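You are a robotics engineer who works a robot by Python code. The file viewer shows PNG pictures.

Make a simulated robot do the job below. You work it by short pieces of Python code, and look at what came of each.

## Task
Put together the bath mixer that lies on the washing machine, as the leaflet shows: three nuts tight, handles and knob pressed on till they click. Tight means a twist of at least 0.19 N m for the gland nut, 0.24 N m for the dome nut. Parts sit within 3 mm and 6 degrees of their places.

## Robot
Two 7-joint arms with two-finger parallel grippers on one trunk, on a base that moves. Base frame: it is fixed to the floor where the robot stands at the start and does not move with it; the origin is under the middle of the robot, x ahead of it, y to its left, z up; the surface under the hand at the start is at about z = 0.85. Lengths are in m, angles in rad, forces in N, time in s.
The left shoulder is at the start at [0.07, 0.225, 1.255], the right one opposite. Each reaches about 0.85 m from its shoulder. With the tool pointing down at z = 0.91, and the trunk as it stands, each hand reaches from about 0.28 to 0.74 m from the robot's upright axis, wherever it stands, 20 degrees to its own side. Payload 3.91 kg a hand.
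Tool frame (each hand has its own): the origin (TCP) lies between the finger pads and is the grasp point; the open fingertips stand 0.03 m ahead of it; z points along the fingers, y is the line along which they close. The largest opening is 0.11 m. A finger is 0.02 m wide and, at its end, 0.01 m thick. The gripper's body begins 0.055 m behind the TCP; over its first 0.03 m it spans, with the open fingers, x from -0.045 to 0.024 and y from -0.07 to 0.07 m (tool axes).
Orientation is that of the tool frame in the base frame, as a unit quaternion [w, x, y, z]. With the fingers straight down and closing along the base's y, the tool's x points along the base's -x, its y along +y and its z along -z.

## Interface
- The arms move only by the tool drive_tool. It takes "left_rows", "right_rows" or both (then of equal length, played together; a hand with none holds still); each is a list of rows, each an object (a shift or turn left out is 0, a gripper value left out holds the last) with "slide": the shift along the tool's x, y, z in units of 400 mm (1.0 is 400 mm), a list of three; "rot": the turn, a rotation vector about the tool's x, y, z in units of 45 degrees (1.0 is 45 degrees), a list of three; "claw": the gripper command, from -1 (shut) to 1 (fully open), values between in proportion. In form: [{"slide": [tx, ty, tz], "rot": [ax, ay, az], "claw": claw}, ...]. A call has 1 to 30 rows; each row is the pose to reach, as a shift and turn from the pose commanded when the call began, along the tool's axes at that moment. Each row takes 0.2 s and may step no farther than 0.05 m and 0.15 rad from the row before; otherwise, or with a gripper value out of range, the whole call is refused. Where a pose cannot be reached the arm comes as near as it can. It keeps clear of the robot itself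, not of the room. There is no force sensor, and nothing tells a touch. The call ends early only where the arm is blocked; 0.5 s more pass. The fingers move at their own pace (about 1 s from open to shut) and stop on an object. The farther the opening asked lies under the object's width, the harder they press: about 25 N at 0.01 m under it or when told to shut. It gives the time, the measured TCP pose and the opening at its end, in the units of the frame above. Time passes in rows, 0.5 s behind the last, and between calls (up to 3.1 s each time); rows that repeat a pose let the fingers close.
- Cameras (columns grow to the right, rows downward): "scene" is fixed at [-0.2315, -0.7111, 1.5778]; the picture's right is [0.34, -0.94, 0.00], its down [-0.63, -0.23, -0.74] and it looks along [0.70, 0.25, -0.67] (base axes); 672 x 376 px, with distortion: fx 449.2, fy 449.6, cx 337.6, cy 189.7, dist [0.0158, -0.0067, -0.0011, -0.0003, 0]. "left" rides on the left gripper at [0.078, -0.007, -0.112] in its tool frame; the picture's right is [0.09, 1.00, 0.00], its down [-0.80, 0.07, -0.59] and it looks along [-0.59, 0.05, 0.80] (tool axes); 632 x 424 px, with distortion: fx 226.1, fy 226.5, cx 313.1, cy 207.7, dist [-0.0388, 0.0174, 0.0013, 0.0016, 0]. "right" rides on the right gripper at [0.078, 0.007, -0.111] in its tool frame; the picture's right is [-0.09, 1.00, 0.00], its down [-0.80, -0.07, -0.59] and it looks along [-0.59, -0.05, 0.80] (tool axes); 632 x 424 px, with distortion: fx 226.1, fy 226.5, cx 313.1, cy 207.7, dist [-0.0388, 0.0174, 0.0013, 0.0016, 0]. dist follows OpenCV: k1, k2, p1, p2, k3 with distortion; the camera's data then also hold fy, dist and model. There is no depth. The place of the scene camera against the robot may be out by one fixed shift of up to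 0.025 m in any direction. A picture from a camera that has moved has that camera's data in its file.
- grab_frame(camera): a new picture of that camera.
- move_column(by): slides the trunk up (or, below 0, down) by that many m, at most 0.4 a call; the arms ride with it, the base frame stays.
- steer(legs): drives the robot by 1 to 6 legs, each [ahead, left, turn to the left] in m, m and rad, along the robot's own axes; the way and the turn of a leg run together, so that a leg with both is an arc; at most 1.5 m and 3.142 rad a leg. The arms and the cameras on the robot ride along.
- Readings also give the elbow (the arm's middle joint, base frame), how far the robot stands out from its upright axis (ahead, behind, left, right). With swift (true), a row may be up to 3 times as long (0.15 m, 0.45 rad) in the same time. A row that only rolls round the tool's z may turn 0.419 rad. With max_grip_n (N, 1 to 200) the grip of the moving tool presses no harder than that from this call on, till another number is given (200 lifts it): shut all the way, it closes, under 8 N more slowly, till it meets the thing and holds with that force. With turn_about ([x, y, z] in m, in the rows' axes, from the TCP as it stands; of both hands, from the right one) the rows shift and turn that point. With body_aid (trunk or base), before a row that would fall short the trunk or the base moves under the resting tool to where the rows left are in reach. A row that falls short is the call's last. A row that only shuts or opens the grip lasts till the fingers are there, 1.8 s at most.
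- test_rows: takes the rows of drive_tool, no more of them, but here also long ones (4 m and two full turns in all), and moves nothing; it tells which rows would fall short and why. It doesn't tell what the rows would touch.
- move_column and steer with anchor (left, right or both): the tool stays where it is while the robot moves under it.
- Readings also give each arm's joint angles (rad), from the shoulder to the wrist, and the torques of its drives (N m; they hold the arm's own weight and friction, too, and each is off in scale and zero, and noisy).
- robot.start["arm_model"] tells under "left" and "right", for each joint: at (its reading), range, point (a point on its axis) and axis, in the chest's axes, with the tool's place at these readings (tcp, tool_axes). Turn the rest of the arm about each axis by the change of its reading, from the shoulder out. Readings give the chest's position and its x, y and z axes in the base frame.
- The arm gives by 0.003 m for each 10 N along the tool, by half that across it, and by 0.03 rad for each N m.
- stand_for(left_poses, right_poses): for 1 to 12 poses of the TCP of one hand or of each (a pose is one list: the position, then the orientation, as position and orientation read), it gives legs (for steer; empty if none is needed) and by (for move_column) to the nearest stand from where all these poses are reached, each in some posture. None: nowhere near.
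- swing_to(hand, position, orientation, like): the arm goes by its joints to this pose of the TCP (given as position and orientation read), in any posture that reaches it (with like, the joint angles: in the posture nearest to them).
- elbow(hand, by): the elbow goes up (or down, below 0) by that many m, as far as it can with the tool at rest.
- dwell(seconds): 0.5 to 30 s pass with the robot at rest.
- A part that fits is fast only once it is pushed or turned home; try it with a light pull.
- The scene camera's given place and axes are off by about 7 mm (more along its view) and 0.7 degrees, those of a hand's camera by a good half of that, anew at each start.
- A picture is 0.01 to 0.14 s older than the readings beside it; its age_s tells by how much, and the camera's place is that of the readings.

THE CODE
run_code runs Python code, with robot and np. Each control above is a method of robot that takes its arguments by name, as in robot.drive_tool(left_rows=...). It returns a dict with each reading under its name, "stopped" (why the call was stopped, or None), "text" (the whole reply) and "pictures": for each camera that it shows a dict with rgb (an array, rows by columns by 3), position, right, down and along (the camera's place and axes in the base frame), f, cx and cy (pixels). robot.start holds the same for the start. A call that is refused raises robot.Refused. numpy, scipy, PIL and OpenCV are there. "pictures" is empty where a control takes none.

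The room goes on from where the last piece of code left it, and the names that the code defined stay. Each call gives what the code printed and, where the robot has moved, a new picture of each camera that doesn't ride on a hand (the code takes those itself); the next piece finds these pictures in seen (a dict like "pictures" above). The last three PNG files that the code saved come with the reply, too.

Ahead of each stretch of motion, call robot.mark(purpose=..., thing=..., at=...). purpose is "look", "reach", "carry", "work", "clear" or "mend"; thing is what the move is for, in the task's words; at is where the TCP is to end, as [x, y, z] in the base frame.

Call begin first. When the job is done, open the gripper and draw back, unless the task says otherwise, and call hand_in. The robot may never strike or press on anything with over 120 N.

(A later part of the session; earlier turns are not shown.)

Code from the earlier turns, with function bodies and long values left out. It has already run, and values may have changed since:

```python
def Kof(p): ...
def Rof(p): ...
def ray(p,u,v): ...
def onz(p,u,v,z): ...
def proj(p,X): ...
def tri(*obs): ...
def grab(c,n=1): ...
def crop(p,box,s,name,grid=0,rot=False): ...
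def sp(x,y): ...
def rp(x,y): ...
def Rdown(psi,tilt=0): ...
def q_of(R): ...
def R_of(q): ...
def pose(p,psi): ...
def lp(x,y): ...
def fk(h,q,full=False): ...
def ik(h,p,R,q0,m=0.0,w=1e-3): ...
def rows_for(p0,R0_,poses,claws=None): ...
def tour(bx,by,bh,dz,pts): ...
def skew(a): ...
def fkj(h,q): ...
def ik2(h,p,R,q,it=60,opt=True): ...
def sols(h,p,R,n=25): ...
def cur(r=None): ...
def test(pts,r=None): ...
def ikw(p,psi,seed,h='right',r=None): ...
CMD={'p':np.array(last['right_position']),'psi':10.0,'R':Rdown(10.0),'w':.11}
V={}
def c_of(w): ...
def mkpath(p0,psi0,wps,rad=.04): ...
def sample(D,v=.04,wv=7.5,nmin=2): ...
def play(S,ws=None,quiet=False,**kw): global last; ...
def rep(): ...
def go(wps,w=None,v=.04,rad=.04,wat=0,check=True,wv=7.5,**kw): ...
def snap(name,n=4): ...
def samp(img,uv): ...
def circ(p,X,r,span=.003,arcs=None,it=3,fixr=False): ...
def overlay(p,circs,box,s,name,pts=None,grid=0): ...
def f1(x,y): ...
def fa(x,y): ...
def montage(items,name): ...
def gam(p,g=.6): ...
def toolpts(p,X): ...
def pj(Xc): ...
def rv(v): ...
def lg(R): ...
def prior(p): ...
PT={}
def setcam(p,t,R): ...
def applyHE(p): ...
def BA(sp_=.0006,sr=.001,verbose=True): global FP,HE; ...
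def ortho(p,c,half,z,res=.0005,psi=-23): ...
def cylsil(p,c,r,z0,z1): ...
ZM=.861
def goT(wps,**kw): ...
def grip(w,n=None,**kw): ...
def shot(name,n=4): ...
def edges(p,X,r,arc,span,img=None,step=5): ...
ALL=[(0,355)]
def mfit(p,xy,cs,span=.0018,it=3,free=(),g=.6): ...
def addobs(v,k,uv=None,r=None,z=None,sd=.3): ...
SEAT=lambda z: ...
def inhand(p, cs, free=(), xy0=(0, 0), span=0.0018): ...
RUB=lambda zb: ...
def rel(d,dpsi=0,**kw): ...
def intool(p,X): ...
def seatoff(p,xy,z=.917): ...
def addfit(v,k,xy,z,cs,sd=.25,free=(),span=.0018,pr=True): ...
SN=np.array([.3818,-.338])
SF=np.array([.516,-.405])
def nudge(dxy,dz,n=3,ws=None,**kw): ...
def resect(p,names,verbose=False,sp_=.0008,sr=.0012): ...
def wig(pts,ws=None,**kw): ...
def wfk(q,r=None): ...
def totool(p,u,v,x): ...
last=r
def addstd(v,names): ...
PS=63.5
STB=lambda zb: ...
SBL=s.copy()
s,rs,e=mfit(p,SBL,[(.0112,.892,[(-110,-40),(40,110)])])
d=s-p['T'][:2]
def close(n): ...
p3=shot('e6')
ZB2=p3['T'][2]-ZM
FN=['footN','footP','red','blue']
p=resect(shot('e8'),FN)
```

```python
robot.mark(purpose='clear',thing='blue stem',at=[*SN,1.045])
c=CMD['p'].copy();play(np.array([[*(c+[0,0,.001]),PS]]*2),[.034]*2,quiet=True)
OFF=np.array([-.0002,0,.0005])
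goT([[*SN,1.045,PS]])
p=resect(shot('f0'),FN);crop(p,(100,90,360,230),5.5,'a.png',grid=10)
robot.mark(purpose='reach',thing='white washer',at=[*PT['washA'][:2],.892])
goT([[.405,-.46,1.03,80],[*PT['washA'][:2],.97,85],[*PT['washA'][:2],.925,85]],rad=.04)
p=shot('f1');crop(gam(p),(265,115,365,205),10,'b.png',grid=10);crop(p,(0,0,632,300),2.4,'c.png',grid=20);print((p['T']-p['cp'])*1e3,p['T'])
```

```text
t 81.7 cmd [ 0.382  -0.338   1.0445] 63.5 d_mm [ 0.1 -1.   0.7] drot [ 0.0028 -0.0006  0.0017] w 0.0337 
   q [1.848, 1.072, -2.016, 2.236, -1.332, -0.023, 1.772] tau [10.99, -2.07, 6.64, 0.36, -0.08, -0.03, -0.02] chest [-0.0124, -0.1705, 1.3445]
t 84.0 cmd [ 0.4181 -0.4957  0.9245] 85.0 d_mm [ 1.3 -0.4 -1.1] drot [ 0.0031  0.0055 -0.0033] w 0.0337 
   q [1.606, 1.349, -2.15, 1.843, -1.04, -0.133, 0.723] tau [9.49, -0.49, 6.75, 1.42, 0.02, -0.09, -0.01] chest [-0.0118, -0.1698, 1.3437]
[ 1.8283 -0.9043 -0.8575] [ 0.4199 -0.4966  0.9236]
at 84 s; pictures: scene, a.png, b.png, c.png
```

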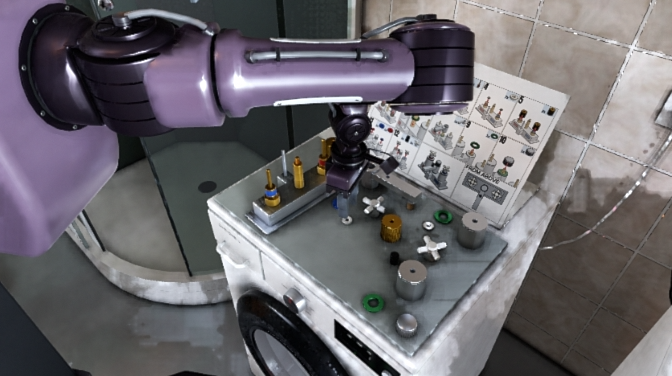

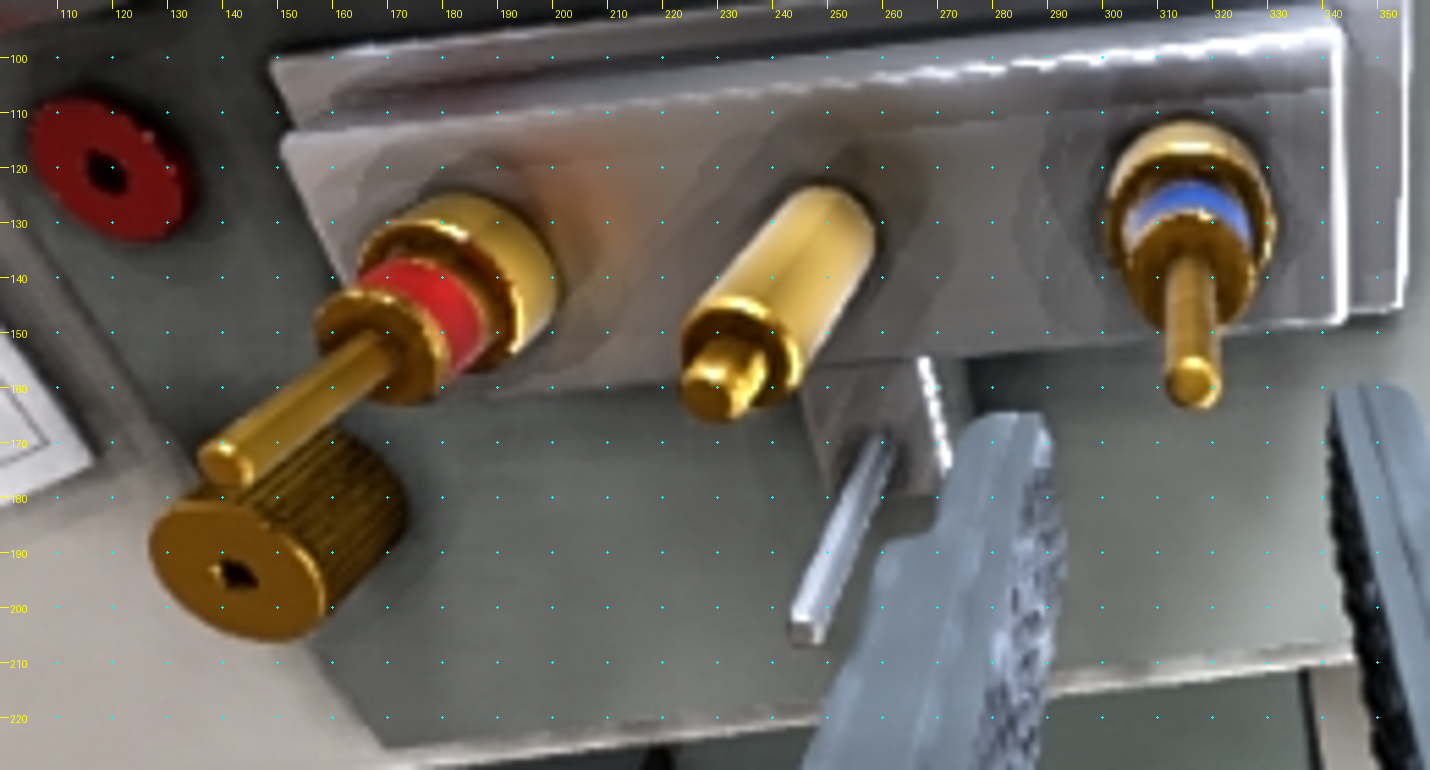

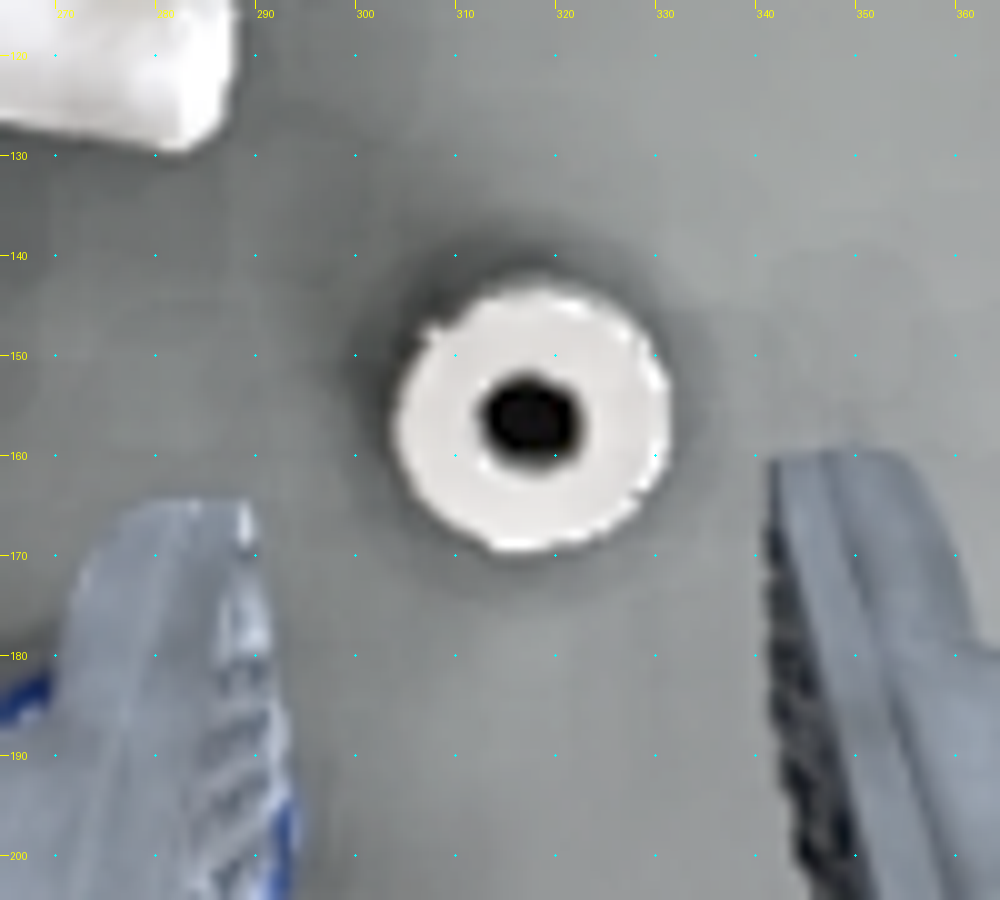

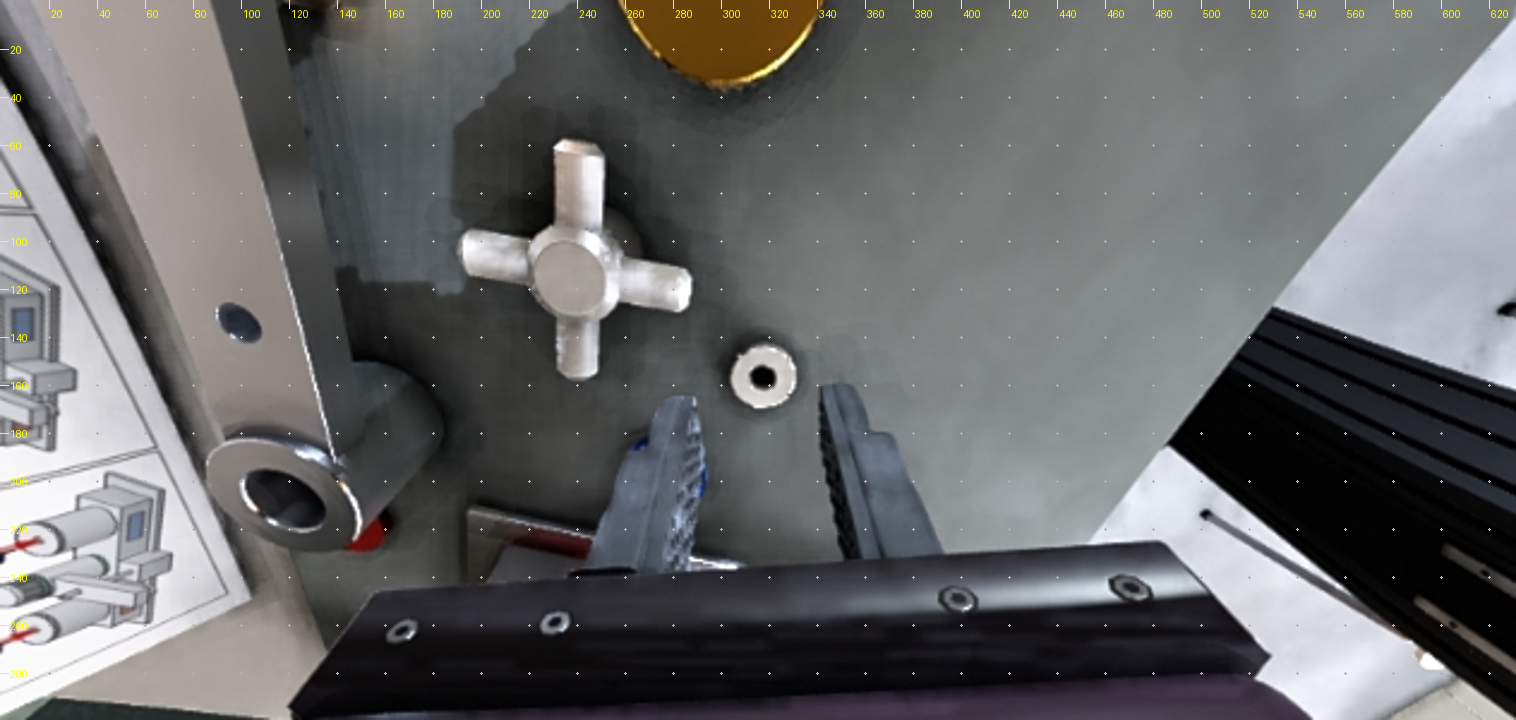

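```python
def onaxis(p,u,v,xy):
    o,d=ray(p,u,v);t=(np.array(xy[:2])-o[:2])@d[:2]/(d[:2]@d[:2]);X=o+t*d;return X,round(float(np.linalg.norm(X[:2]-xy[:2])),4)
print('spindle F',onaxis(V['f0'],140.8,174.2,SF),onaxis(V['e4'],*fa(113,582),SF),tri((V['f0'],140.8,174.2),(V['e4'],*fa(113,582))),'N',onaxis(V['f0'],316.3,159.8,SN))
WASH=lambda z:[(.011,z,[(-80,80)]),(.0046,z,[(110,250)])]
s,rs,e=mfit(p,PT['washA'],WASH(.865),free=(0,1));print(s,rs,e,intool(p,[*s,.863]))
s,rs,e=mfit(p,PT['washA'],[(.011,.865,ALL)],free=(0,));print(s,rs,e,intool(p,[*s,.863]))
d=s-p['T'][:2];dz=.8913-(p['T'][2]+p['cp'][2]-.0003)/2
go([[*(CMD['p']+[d[0],d[1],dz]),85]],v=.015)
p=shot('f2');print(p['T'],(p['T']-p['cp'])*1e3)
close(15)
p=shot('f3');print(p['T'],(p['T']-p['cp'])*1e3);montage([(gam(V['f2']),(280,140,350,210),10),(gam(V['f3']),(280,140,350,210),10)],'a.png')
```

```text
spindle F (array([ 0.516 , -0.4046,  0.9871]), 0.0004) (array([ 0.516 , -0.4047,  0.9871]), 0.0003) (array([ 0.5161, -0.4046,  0.9871]), [0.0001, 0.0001]) N (array([ 0.3818, -0.338 ,  0.9893]), 0.0)
[ 0.4178 -0.4971] [0.011  0.0041] 0.15 [0.0007 0.0018 0.0607]
[ 0.4176 -0.4971] [0.0109] 0.11 [0.0007 0.002  0.0607]
t 85.4 cmd [ 0.4157 -0.4962  0.8919] 85.0 d_mm [0.6 0.8 0.5] drot [ 0.0031  0.0055 -0.0033] w 0.0337 
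   q [1.522, 1.3, -2.169, 1.791, -0.937, -0.143, 0.712] tau [10.54, 1.3, 6.45, 1.69, -0.09, -0.08, -0.06] chest [-0.0116, -0.1697, 1.3437]
[ 0.4163 -0.4956  0.8925] [0.5625 0.5109 0.6343]
t 86.7 cmd [ 0.4157 -0.4962  0.8919] 85.0 d_mm [0.5 0.6 0.5] drot [ 0.0002  0.0057 -0.0033] w 0.0212 
   q [1.522, 1.299, -2.169, 1.789, -0.941, -0.145, 0.714] tau [10.01, 1.18, 6.44, 1.41, -0.09, -0.04, -0.02] chest [-0.0118, -0.1697, 1.3437]
[ 0.4166 -0.4961  0.8922] [0.8238 0.0438 0.3574]
at 87 s; pictures: scene, a.png
```

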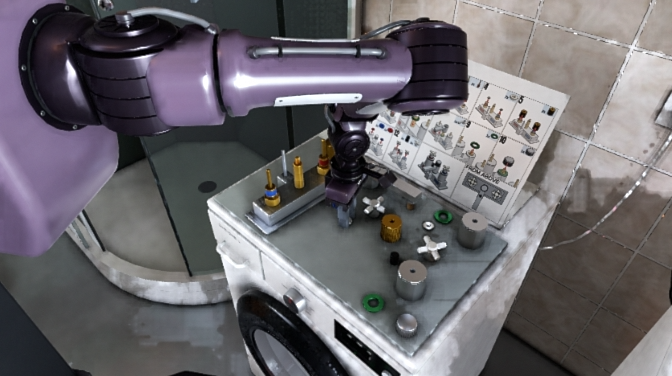

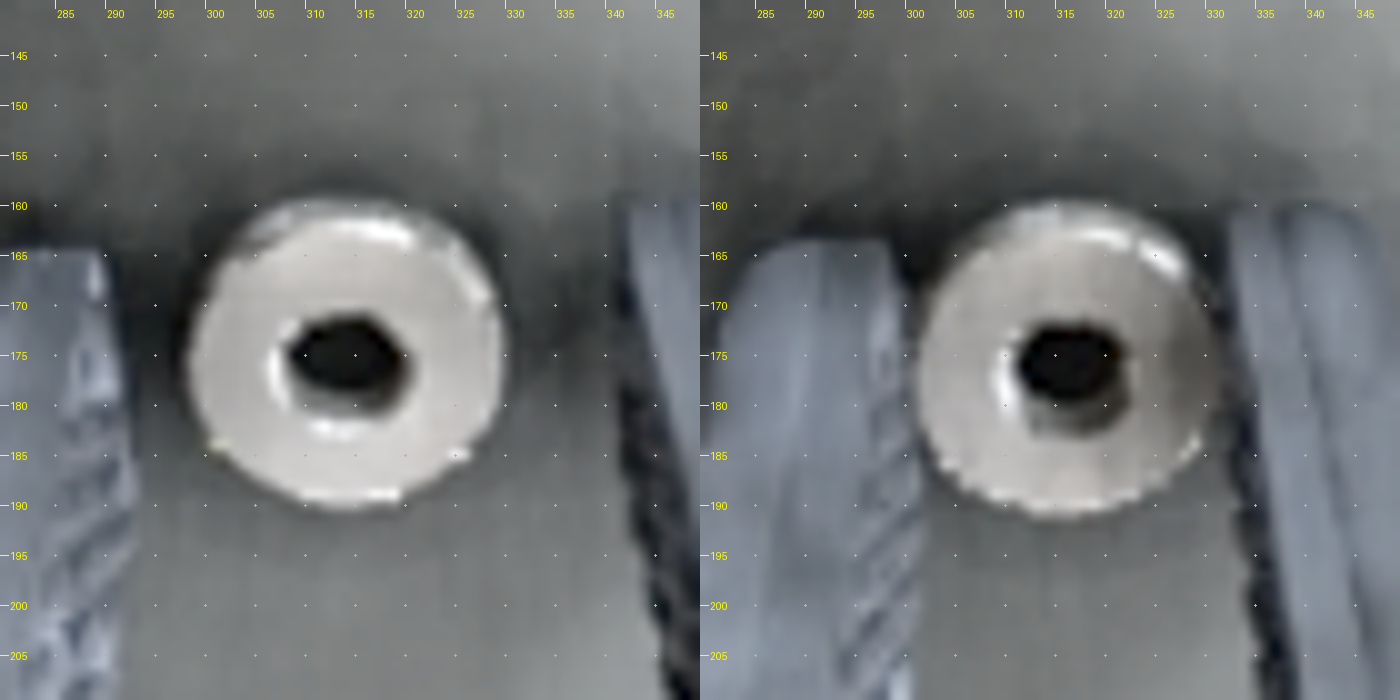

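```python
ZS=.9871
robot.mark(purpose='carry',thing='white washer',at=[*SN,.975])
goT([[.4166,-.496,1.0,82],[.395,-.40,1.062,68],[*SN,1.06,PS]],rad=.05)
p=resect(shot('f4'),FN);crop(gam(p),(280,105,350,200),10,'b.png',grid=10);print((p['T']-p['cp'])*1e3,p['T'])
def tipfit(p,xy,z=ZS): return mfit(p,xy,[(.0039,z-.0004,[(-95,95)])],span=.0012)
t,_,e=tipfit(p,SN);print(t,e,intool(p,[*t,ZS])*1e3,seatoff(p,SN,ZS))
WH=[(.011,.027,[(-70,70)]),(.011,.0308,[(125,235)])]
print(inhand(p,WH),inhand(p,WH[:1]),inhand(p,WH[1:]),inhand(p,[(.0046,.027,[(110,250)]),(.0046,.0308,[(-70,70)])],free=()))
```

```text
t 89.2 cmd [ 0.382  -0.338   1.0595] 63.5 d_mm [-0.9  1.5 -1.1] drot [0.0034 0.0021 0.    ] w 0.0212 
   q [1.936, 1.063, -2.066, 2.251, -1.323, 0.026, 1.789] tau [10.95, -1.78, 7.17, 0.03, 0.03, 0.09, -0.07] chest [-0.0127, -0.1687, 1.3446]
[-0.1735  0.6975 -0.088 ] [ 0.3818 -0.3373  1.0594]
[ 0.3813 -0.338 ] 0.17 [ 1.0118 -0.1232 72.3101] (array([ 0.27, -0.53, 72.31]), 0.07)
(array([0.0001, 0.0004]), array([0.011, 0.011]), 0.15) (array([0.0003, 0.0004]), array([0.011]), 0.17) (array([0.0001, 0.0003]), array([0.011]), 0.08) (array([-0.    ,  0.0003]), array([0.0046, 0.0046]), 0.16)
at 89 s; pictures: scene, b.png
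```

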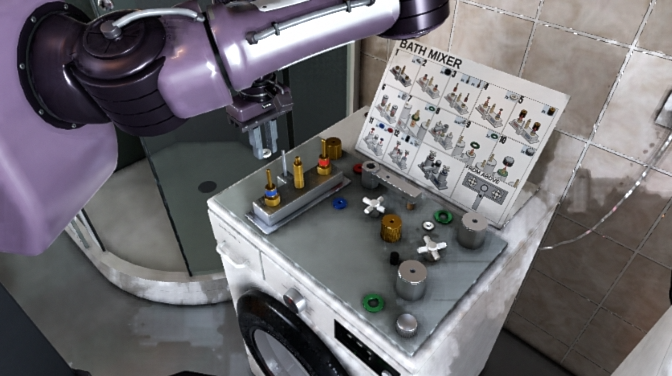

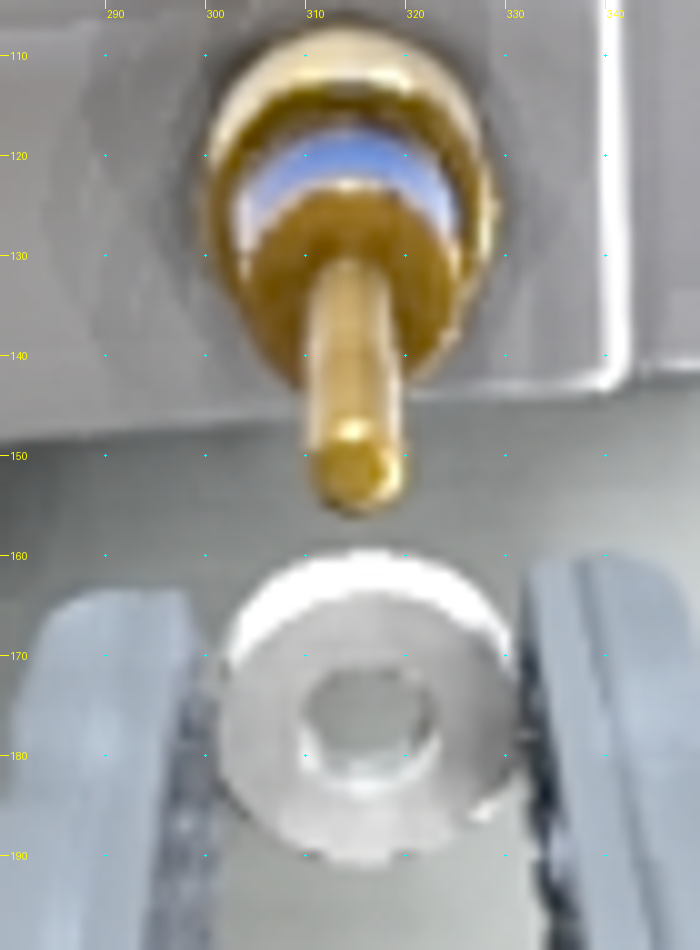

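```python
tc=onz(p,314.8,151.7,ZS);print(tc,intool(p,tc)*1e3);TN=(tc[:2]+t)/2
d=TN-p['T'][:2]-(CMD['R']@np.array([.0001,.0003,0]))[:2]
go([[*(CMD['p']+[d[0],d[1],1.0212-p['T'][2]]),PS]],v=.02)
p=resect(shot('f5'),FN);print((p['T']-p['cp'])*1e3,p['T'],intool(p,[*TN,ZS])*1e3,seatoff(p,SN,ZS))
overlay(gam(p),[([*TN,ZS],.003)],(285,120,345,200),13,'b.png',grid=10)
```

```text
[ 0.3822 -0.3372  0.9871] [-0.1535 -0.5196 72.3112]
t 90.6 cmd [ 0.3823 -0.3383  1.0213] 63.5 d_mm [ 0.7 -0.4  1.1] drot [0.0034 0.0021 0.    ] w 0.0212 
   q [1.836, 1.045, -2.105, 2.204, -1.244, -0.07, 1.752] tau [12.14, -0.94, 6.79, 1.31, -0.16, 0.05, 0.03] chest [-0.0126, -0.1687, 1.3447]
[0.2095 0.1587 0.2699] [ 0.3825 -0.3382  1.0216] [-0.1032  0.7542 34.4615] (array([-0.3 ,  0.55, 34.46]), 0.07)
at 91 s; pictures: scene, b.png
```

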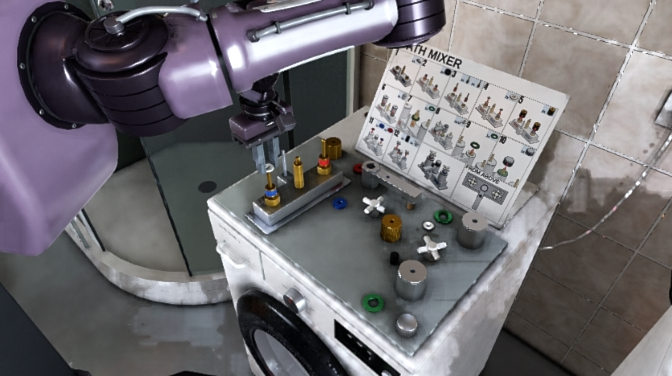

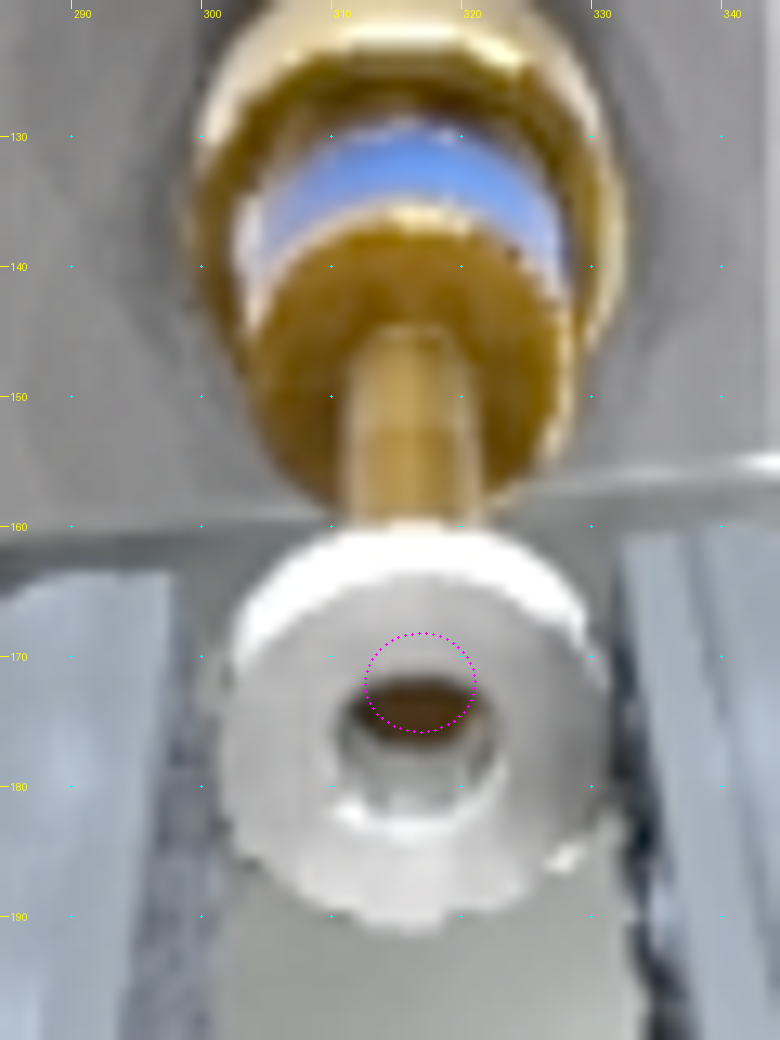

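```python
wig([(-.4,.3,-1),(-.4,.3,-3.5),(-.4,.3,-6),(-.4,.3,-8.5)])
p=resect(shot('f6'),FN);print((p['T']-p['cp'])*1e3,p['T'],intool(p,[*TN,ZS])*1e3)
crop(gam(p),(285,125,345,205),11,'b.png',grid=10)
```

```text
t 91.6 cmd [ 0.3822 -0.3378  1.0128] 63.5 d_mm [ 1.   0.6 -0.3] drot [0.0051 0.0032 0.    ] w 0.0212 
   q [1.815, 1.037, -2.112, 2.192, -1.227, -0.087, 1.744] tau [11.29, -0.81, 6.36, 1.12, 0.0, -0.1, -0.06] chest [-0.0126, -0.1687, 1.3447]
[0.5222 0.0534 0.6103] [ 0.3827 -0.3378  1.0134] [ 0.2911  0.7882 26.3017]
at 92 s; pictures: scene, b.png
```

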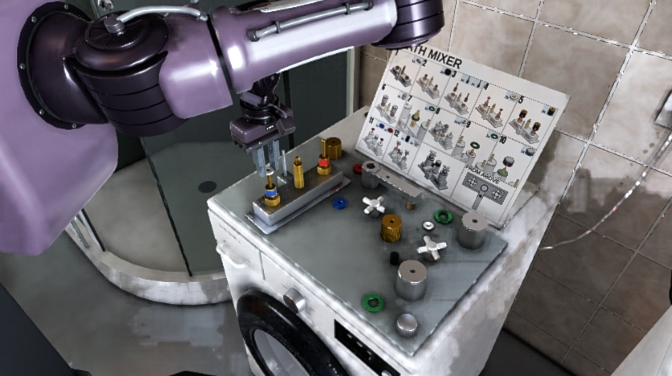

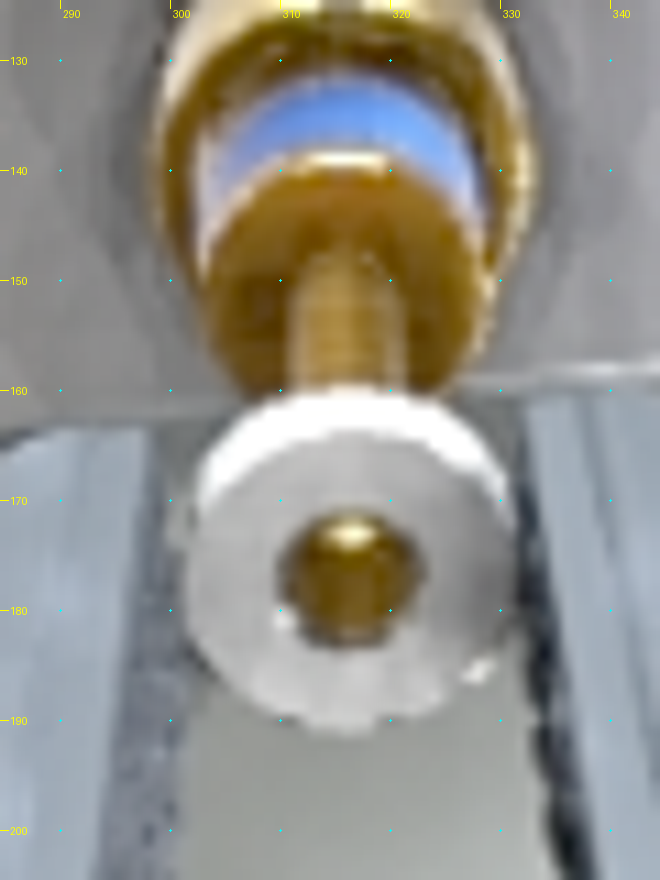

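```python
rel([-.0002,0,-.0392],v=.015)
p=resect(shot('f7'),FN);print(p['T']);crop(gam(p),(275,125,355,225),7,'a.png',grid=10)
WB=PT['washB'][:2]
print(test([[*SN,1.04,PS],[*WB,1.0,105],[*WB,.892,105],[*WB,1.0,105],[*SF,1.06,PS],[*SF,.975,PS],[.627,-.385,1.05,PS],[.627,-.385,.9,PS]]))
robot.mark(purpose='clear',thing='white washer',at=[*SN,1.04])
c=CMD['p'].copy();play(np.array([[*c,PS]]*2),[.033]*2,quiet=True)
goT([[*SN,1.035,PS]])
p=resect(shot('f8'),FN);crop(gam(p),(275,105,355,205),7,'b.png',grid=10)
robot.mark(purpose='reach',thing='second white washer',at=[*WB,.892])
goT([[.40,-.48,1.03,80],[*WB,.99,105],[*WB,.935,105]],rad=.04)
p=shot('g1');crop(p,(0,0,632,300),2.4,'c.png',grid=20);print((p['T']-p['cp'])*1e3,p['T'])
s,rs,e=mfit(p,WB,[(.011,.865,ALL)],free=(0,));print(s,rs,e,intool(p,[*s,.863]))
```

```text
t 93.0 cmd [ 0.382  -0.3378  0.9736] 63.5 d_mm [-0.7  0.8  0.9] drot [0.0051 0.0032 0.    ] w 0.0212 
   q [1.728, 0.998, -2.168, 2.126, -1.121, -0.164, 1.703] tau [11.15, -1.18, 6.32, 1.28, 0.04, 0.01, -0.03] chest [-0.0117, -0.169, 1.3473]
[ 0.3824 -0.3377  0.9744]
every row is in reach
t 95.2 cmd [ 0.382  -0.338   1.0345] 63.5 d_mm [1.5 0.2 1.1] drot [-0.0028  0.0006  0.0017] w 0.0332 
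   q [1.852, 1.047, -2.075, 2.22, -1.281, -0.047, 1.77] tau [11.39, -2.07, 7.01, 0.63, -0.16, 0.08, 0.01] chest [-0.0116, -0.1691, 1.3472]
t 98.1 cmd [ 0.4625 -0.6647  0.9345] 105.0 d_mm [1.8 0.5 0.6] drot [-0.0004  0.0028 -0.0036] w 0.0332 
   q [1.609, 1.403, -2.136, 1.346, -1.056, 0.115, -0.112] tau [10.3, -0.03, 6.95, -0.23, -0.07, -0.1, 0.02] chest [-0.0123, -0.17, 1.3465]
[2.2296 0.0989 0.8347] [ 0.4647 -0.6646  0.9353]
[ 0.4618 -0.6655] [0.0109] 0.11 [0.     0.0028 0.0723]
at 98 s; pictures: scene, a.png, b.png, c.png
```

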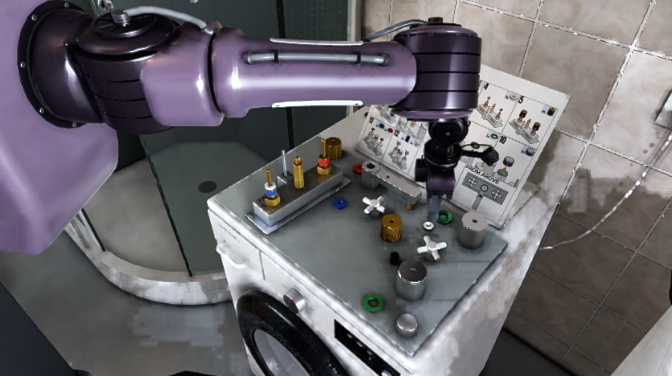

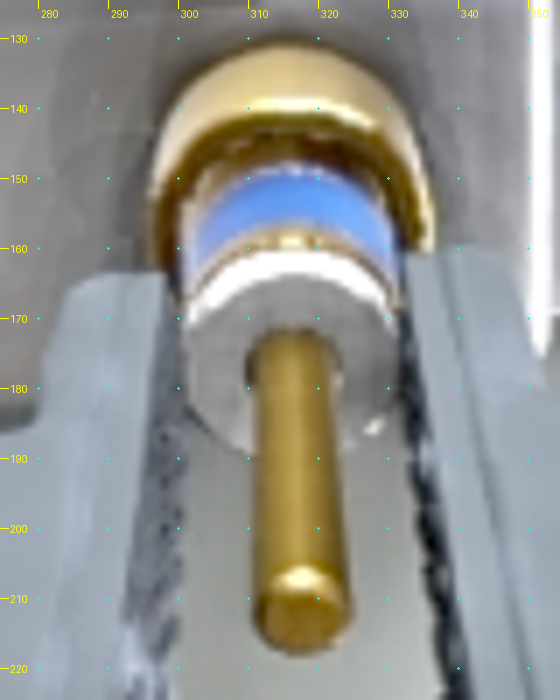

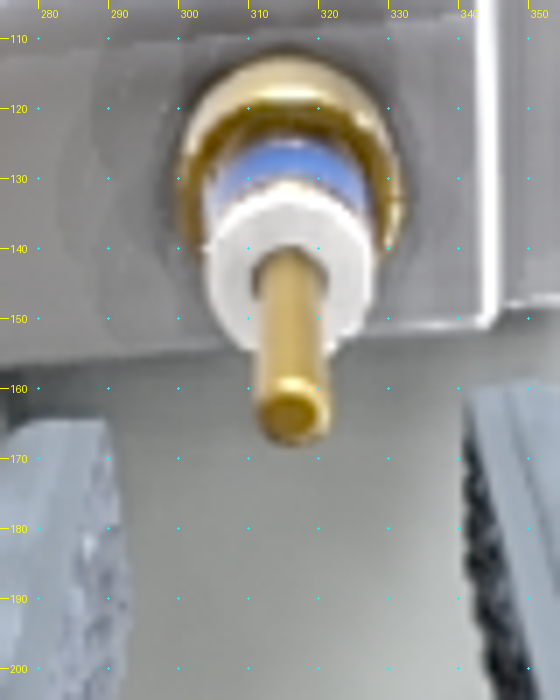

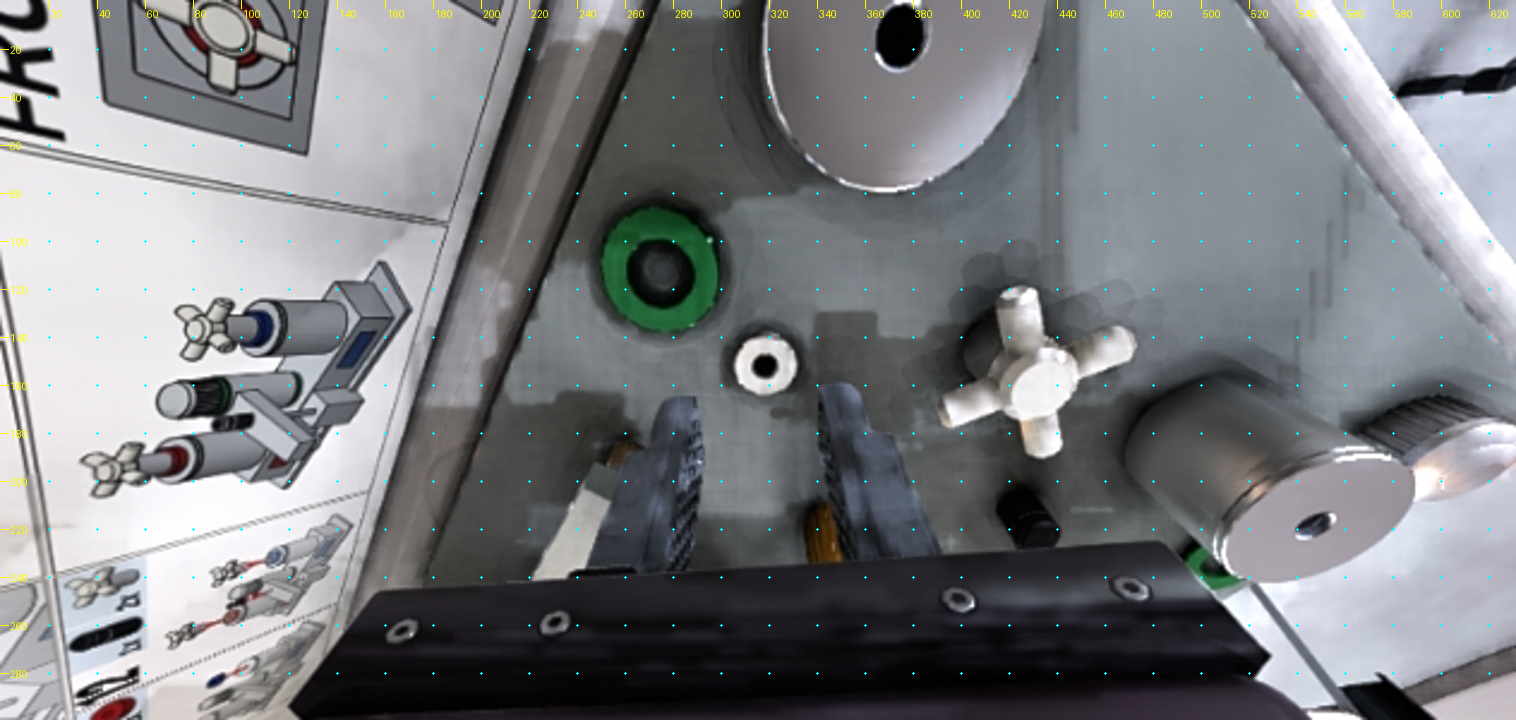

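```python
ends=[onz(V['d1'],*fa(455,215),.909),onz(V['d1'],*fa(485,172),.909)];print(ends,[(CMD['R'].T@(e-[*s,.89])).round(4) for e in ends])
gb,rs,e=mfit(p,PT['greenB'],[(.0195,.866,ALL),(.011,.866,ALL)],free=(0,1));print('greenB',gb,rs,e)
d=s-p['T'][:2];dz=.8915-(p['T'][2]+p['cp'][2]+.0005)/2
ok=all(np.hypot(max(0,abs(v[0])-.01),max(0,abs(v[1])-.032))>.004 for v in [CMD['R'].T@(e-[*s,.89]) for e in ends])
if ok:
    go([[*(CMD['p']+[d[0],d[1],-.012]),105],[*(CMD['p']+[d[0],d[1],dz]),105]],v=.018,rad=.005)
    close(15);p=shot('g2');print(p['T'])
    robot.mark(purpose='carry',thing='second white washer',at=[*SF,.975])
    OFF=np.array([.0003,0,.0005])
    goT([[*s,1.0,103],[.505,-.46,1.062,68],[*SF,1.06,PS]],rad=.05)
    FF=['footF','footP','red','blue','footN']
    p=resect(shot('g3'),FF);crop(gam(p),(280,105,350,200),10,'b.png',grid=10);print((p['T']-p['cp'])*1e3,p['T'])
    t,_,e=tipfit(p,[.5161,-.4046]);print(t,e,intool(p,[*t,ZS])*1e3,intool(p,[.5161,-.4046,ZS])*1e3,seatoff(p,SF,ZS),inhand(p,WH))
```

```text
[array([ 0.5109, -0.634 ,  0.909 ]), array([ 0.4897, -0.6228,  0.909 ])] [array([-0.0177, -0.0556, -0.019 ]), array([-0.034 , -0.0381, -0.019 ])]
greenB [ 0.5005 -0.6904] [0.0184 0.0106] 0.15
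t 99.5 cmd [ 0.4596 -0.6656  0.8908] 105.0 d_mm [-0.1  0.1  0.8] drot [-0.0004  0.0028 -0.0036] w 0.0332 
   q [1.475, 1.333, -2.159, 1.279, -0.908, 0.157, -0.073] tau [9.81, 1.55, 5.88, -1.15, 0.01, -0.01, 0.02] chest [-0.0122, -0.17, 1.3465]
t 101.0 cmd [ 0.4596 -0.6656  0.8908] 105.0 d_mm [-0.5 -0.   0.5] drot [ 0.0024  0.0032 -0.0008] w 0.0212 
   q [1.473, 1.335, -2.157, 1.279, -0.902, 0.161, -0.077] tau [10.31, 2.27, 5.96, -0.79, -0.06, -0.02, -0.02] chest [-0.0122, -0.17, 1.3465]
[ 0.46   -0.6659  0.8908]
t 104.0 cmd [ 0.5157 -0.405   1.0595] 63.5 d_mm [ 0.3 -1.7  0.9] drot [0.0013 0.0055 0.0017] w 0.0212 
   q [1.915, 1.0, -2.094, 1.716, -1.316, 0.15, 1.323] tau [14.52, -2.26, 8.3, -0.53, -0.02, -0.06, -0.05] chest [-0.0125, -0.1698, 1.3446]
[ 0.3603 -0.8265  1.3365] [ 0.5161 -0.4058  1.0608]
[ 0.5166 -0.4045] 0.14 [-1.4451 -0.2515 73.7352] [-1.1654  0.1164 73.7374] (array([-0.86,  0.02, 73.74]), 0.08) (array([-0.0008,  0.0002]), array([0.011, 0.011]), 0.16)
at 104 s; pictures: scene, b.png
```

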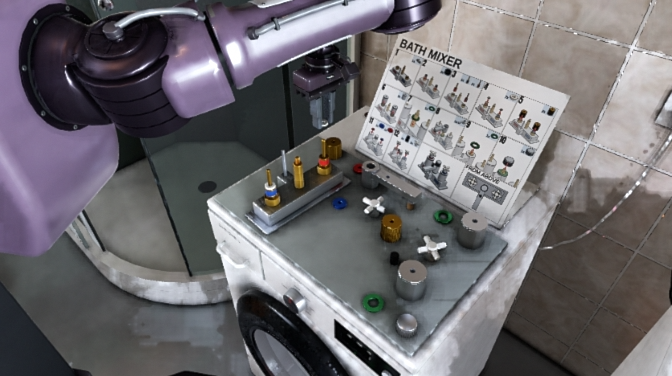

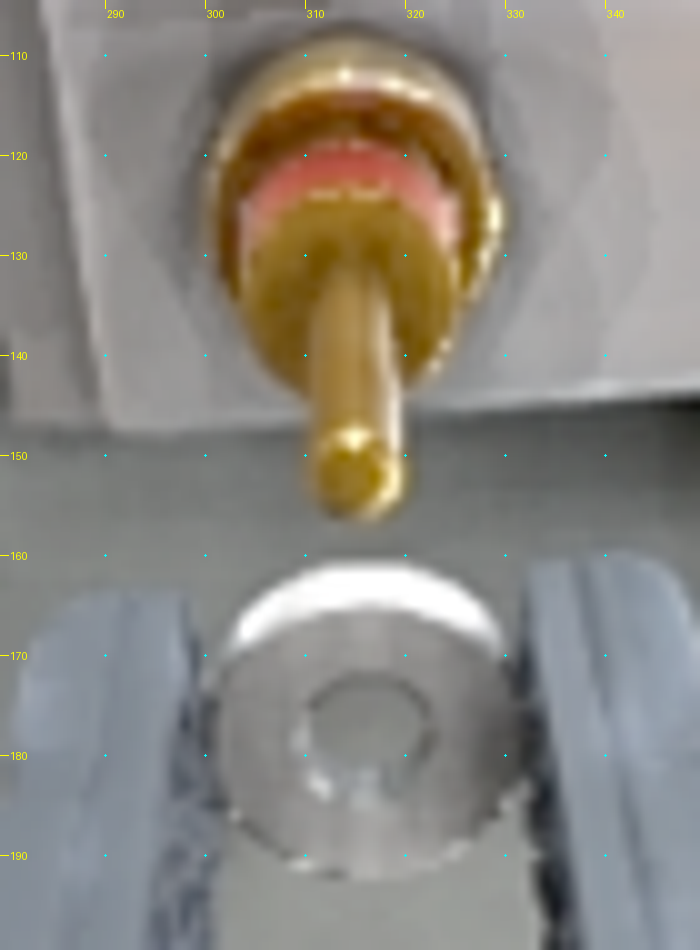

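```python
TF=np.array([.5163,-.4045]);d=CMD['R']@np.array([-.0008,-.0002,0])
go([[*(CMD['p']+[d[0],d[1],1.0205-p['T'][2]]),PS]],v=.02)
p=resect(shot('g4'),FF);print((p['T']-p['cp'])*1e3,p['T'],intool(p,[*TF,ZS])*1e3,seatoff(p,SF,ZS))
overlay(gam(p),[([*TF,ZS],.0038)],(285,130,345,200),12,'b.png',grid=10)
```

```text
t 106.1 cmd [ 0.5162 -0.4044  1.0192] 63.5 d_mm [-0.1 -0.3  0.1] drot [0.0013 0.0055 0.0017] w 0.0212 
   q [1.82, 0.983, -2.107, 1.682, -1.23, 0.101, 1.314] tau [15.7, -1.44, 7.72, -0.13, -0.08, -0.04, -0.01] chest [-0.0124, -0.1696, 1.3446]
[ 0.7082  0.09   -1.0155] [ 0.5169 -0.4043  1.0181] [ 0.4482  0.3589 31.0501] (array([ 0.44,  0.23, 31.05]), 0.05)
at 106 s; pictures: scene, b.png
```

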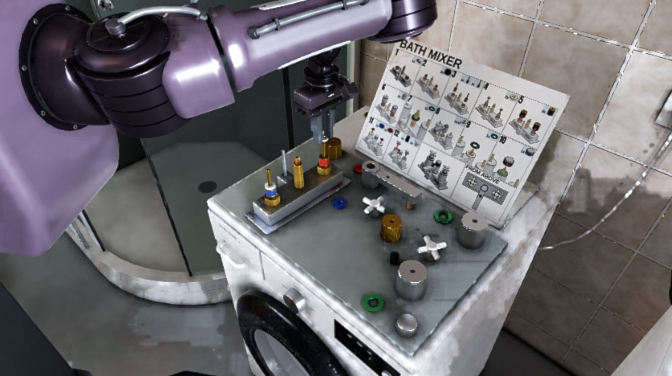

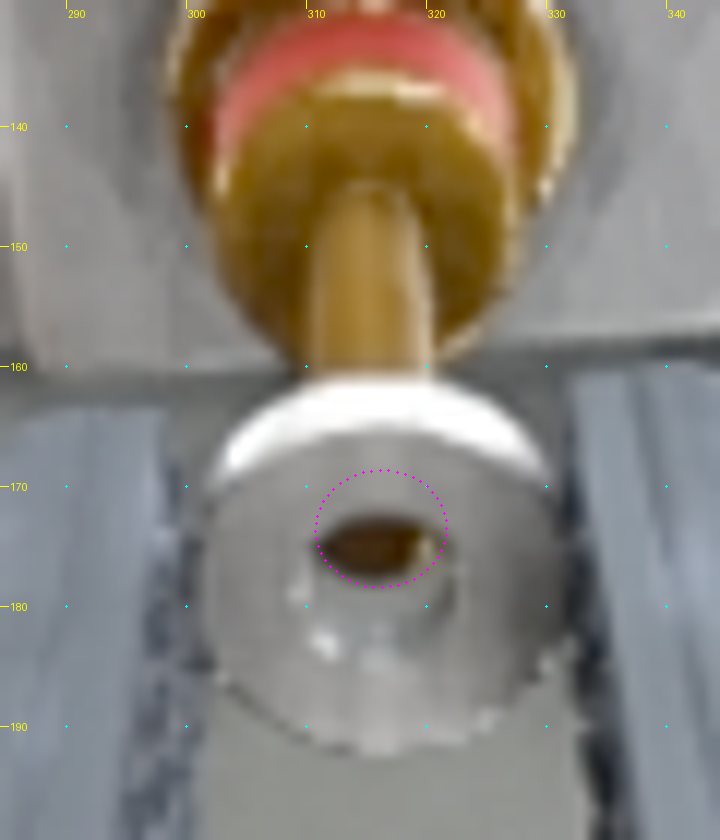

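```python
wig([(.9,0,0),(.9,0,-1.5),(.9,0,-4),(.9,0,-7.5)])
p=resect(shot('g5'),FF);print((p['T']-p['cp'])*1e3,p['T'],intool(p,[*TF,ZS])*1e3)
crop(gam(p),(285,125,345,205),9,'b.png',grid=10)
```

```text
t 107.2 cmd [ 0.5158 -0.4052  1.0117] 63.5 d_mm [ 0.7 -0.8 -0.1] drot [0.0013 0.0055 0.0017] w 0.0212 
   q [1.805, 0.983, -2.108, 1.676, -1.215, 0.094, 1.311] tau [15.14, -1.5, 7.71, 0.07, -0.06, -0.04, -0.02] chest [-0.0122, -0.1696, 1.3446]
[ 0.8462 -0.4432  0.5678] [ 0.5167 -0.4056  1.0122] [-0.8353  0.692  25.1358]
at 107 s; pictures: scene, b.png
```

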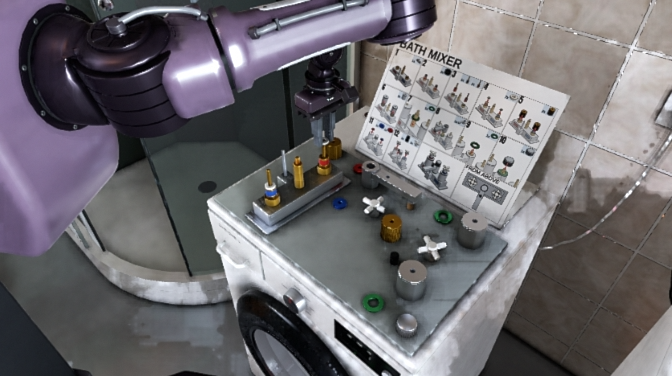

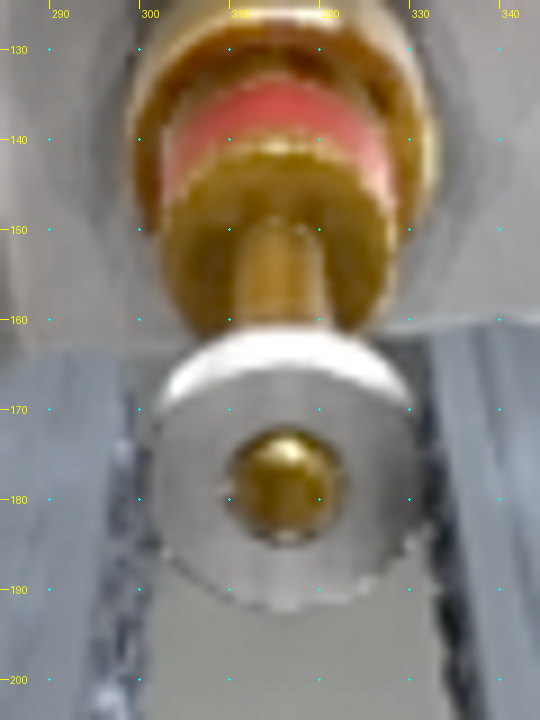

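```python
rel([-.0003,.0004,-.0385],v=.015)
robot.mark(purpose='clear',thing='second white washer',at=[*SF,1.04])
c=CMD['p'].copy();play(np.array([[*c,PS]]*2),[.033]*2,quiet=True)
goT([[*SF,1.04,PS]],w=.056,wat=2)
p=resect(shot('g6'),FF);crop(gam(p),(275,105,355,205),7,'b.png',grid=10)
GB=np.array([.6272,-.3852])
robot.mark(purpose='reach',thing='gland nut',at=[*GB,.903])
goT([[*GB,1.04,PS],[*GB,.96,PS]],rad=.04)
p=shot('h1');crop(p,(0,0,632,300),2.4,'c.png',grid=20);print((p['T']-p['cp'])*1e3,p['T'])
GL=lambda z:[(.02,z,[(-85,85)]),(.0048,z,[(110,250)])]
s,rs,e=mfit(p,GB,GL(.902),free=(0,1));print(s,rs,e,intool(p,[*s,.89]),mfit(p,GB,[(.02,.861,[(130,230)])]))
overlay(gam(p),[([*s,.902],rs[0]),([*s,.902],rs[1]),([*s,.861],.02)],(275,105,355,205),9,'a.png',grid=10)
```

```text
t 108.5 cmd [ 0.5155 -0.4048  0.9732] 63.5 d_mm [ 0.2 -0.6 -0.6] drot [0.0013 0.0055 0.0017] w 0.0212 
   q [1.712, 0.956, -2.119, 1.63, -1.134, 0.056, 1.299] tau [15.59, -0.62, 7.53, 0.04, -0.12, 0.01, -0.05] chest [-0.0123, -0.1696, 1.3446]
t 110.8 cmd [ 0.5157 -0.405   1.0395] 63.5 d_mm [0.3 0.7 0.6] drot [-0.0021  0.0034  0.0045] w 0.056 
   q [1.845, 0.997, -2.073, 1.698, -1.285, 0.108, 1.316] tau [14.57, -2.44, 7.82, -0.57, -0.07, 0.01, -0.03] chest [-0.0111, -0.1696, 1.3467]
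t 112.8 cmd [ 0.6269 -0.3852  0.9595] 63.5 d_mm [ 1.5  2.8 -0.4] drot [-0.0021  0.0034  0.0045] w 0.056 
   q [1.59, 0.579, -2.117, 1.002, -1.115, 0.288, 1.121] tau [20.85, 0.64, 5.65, -1.48, -0.07, -0.08, 0.02] chest [-0.0105, -0.1687, 1.3438]
[ 1.8131  2.423  -0.4401] [ 0.6287 -0.3828  0.9591]
[ 0.6279 -0.3839] [0.0202 0.0045] 0.18 [0.0011 0.0002 0.0691] (array([ 0.6275, -0.3851]), array([0.02]), 0.14)
at 113 s; pictures: scene, b.png, c.png, a.png
```

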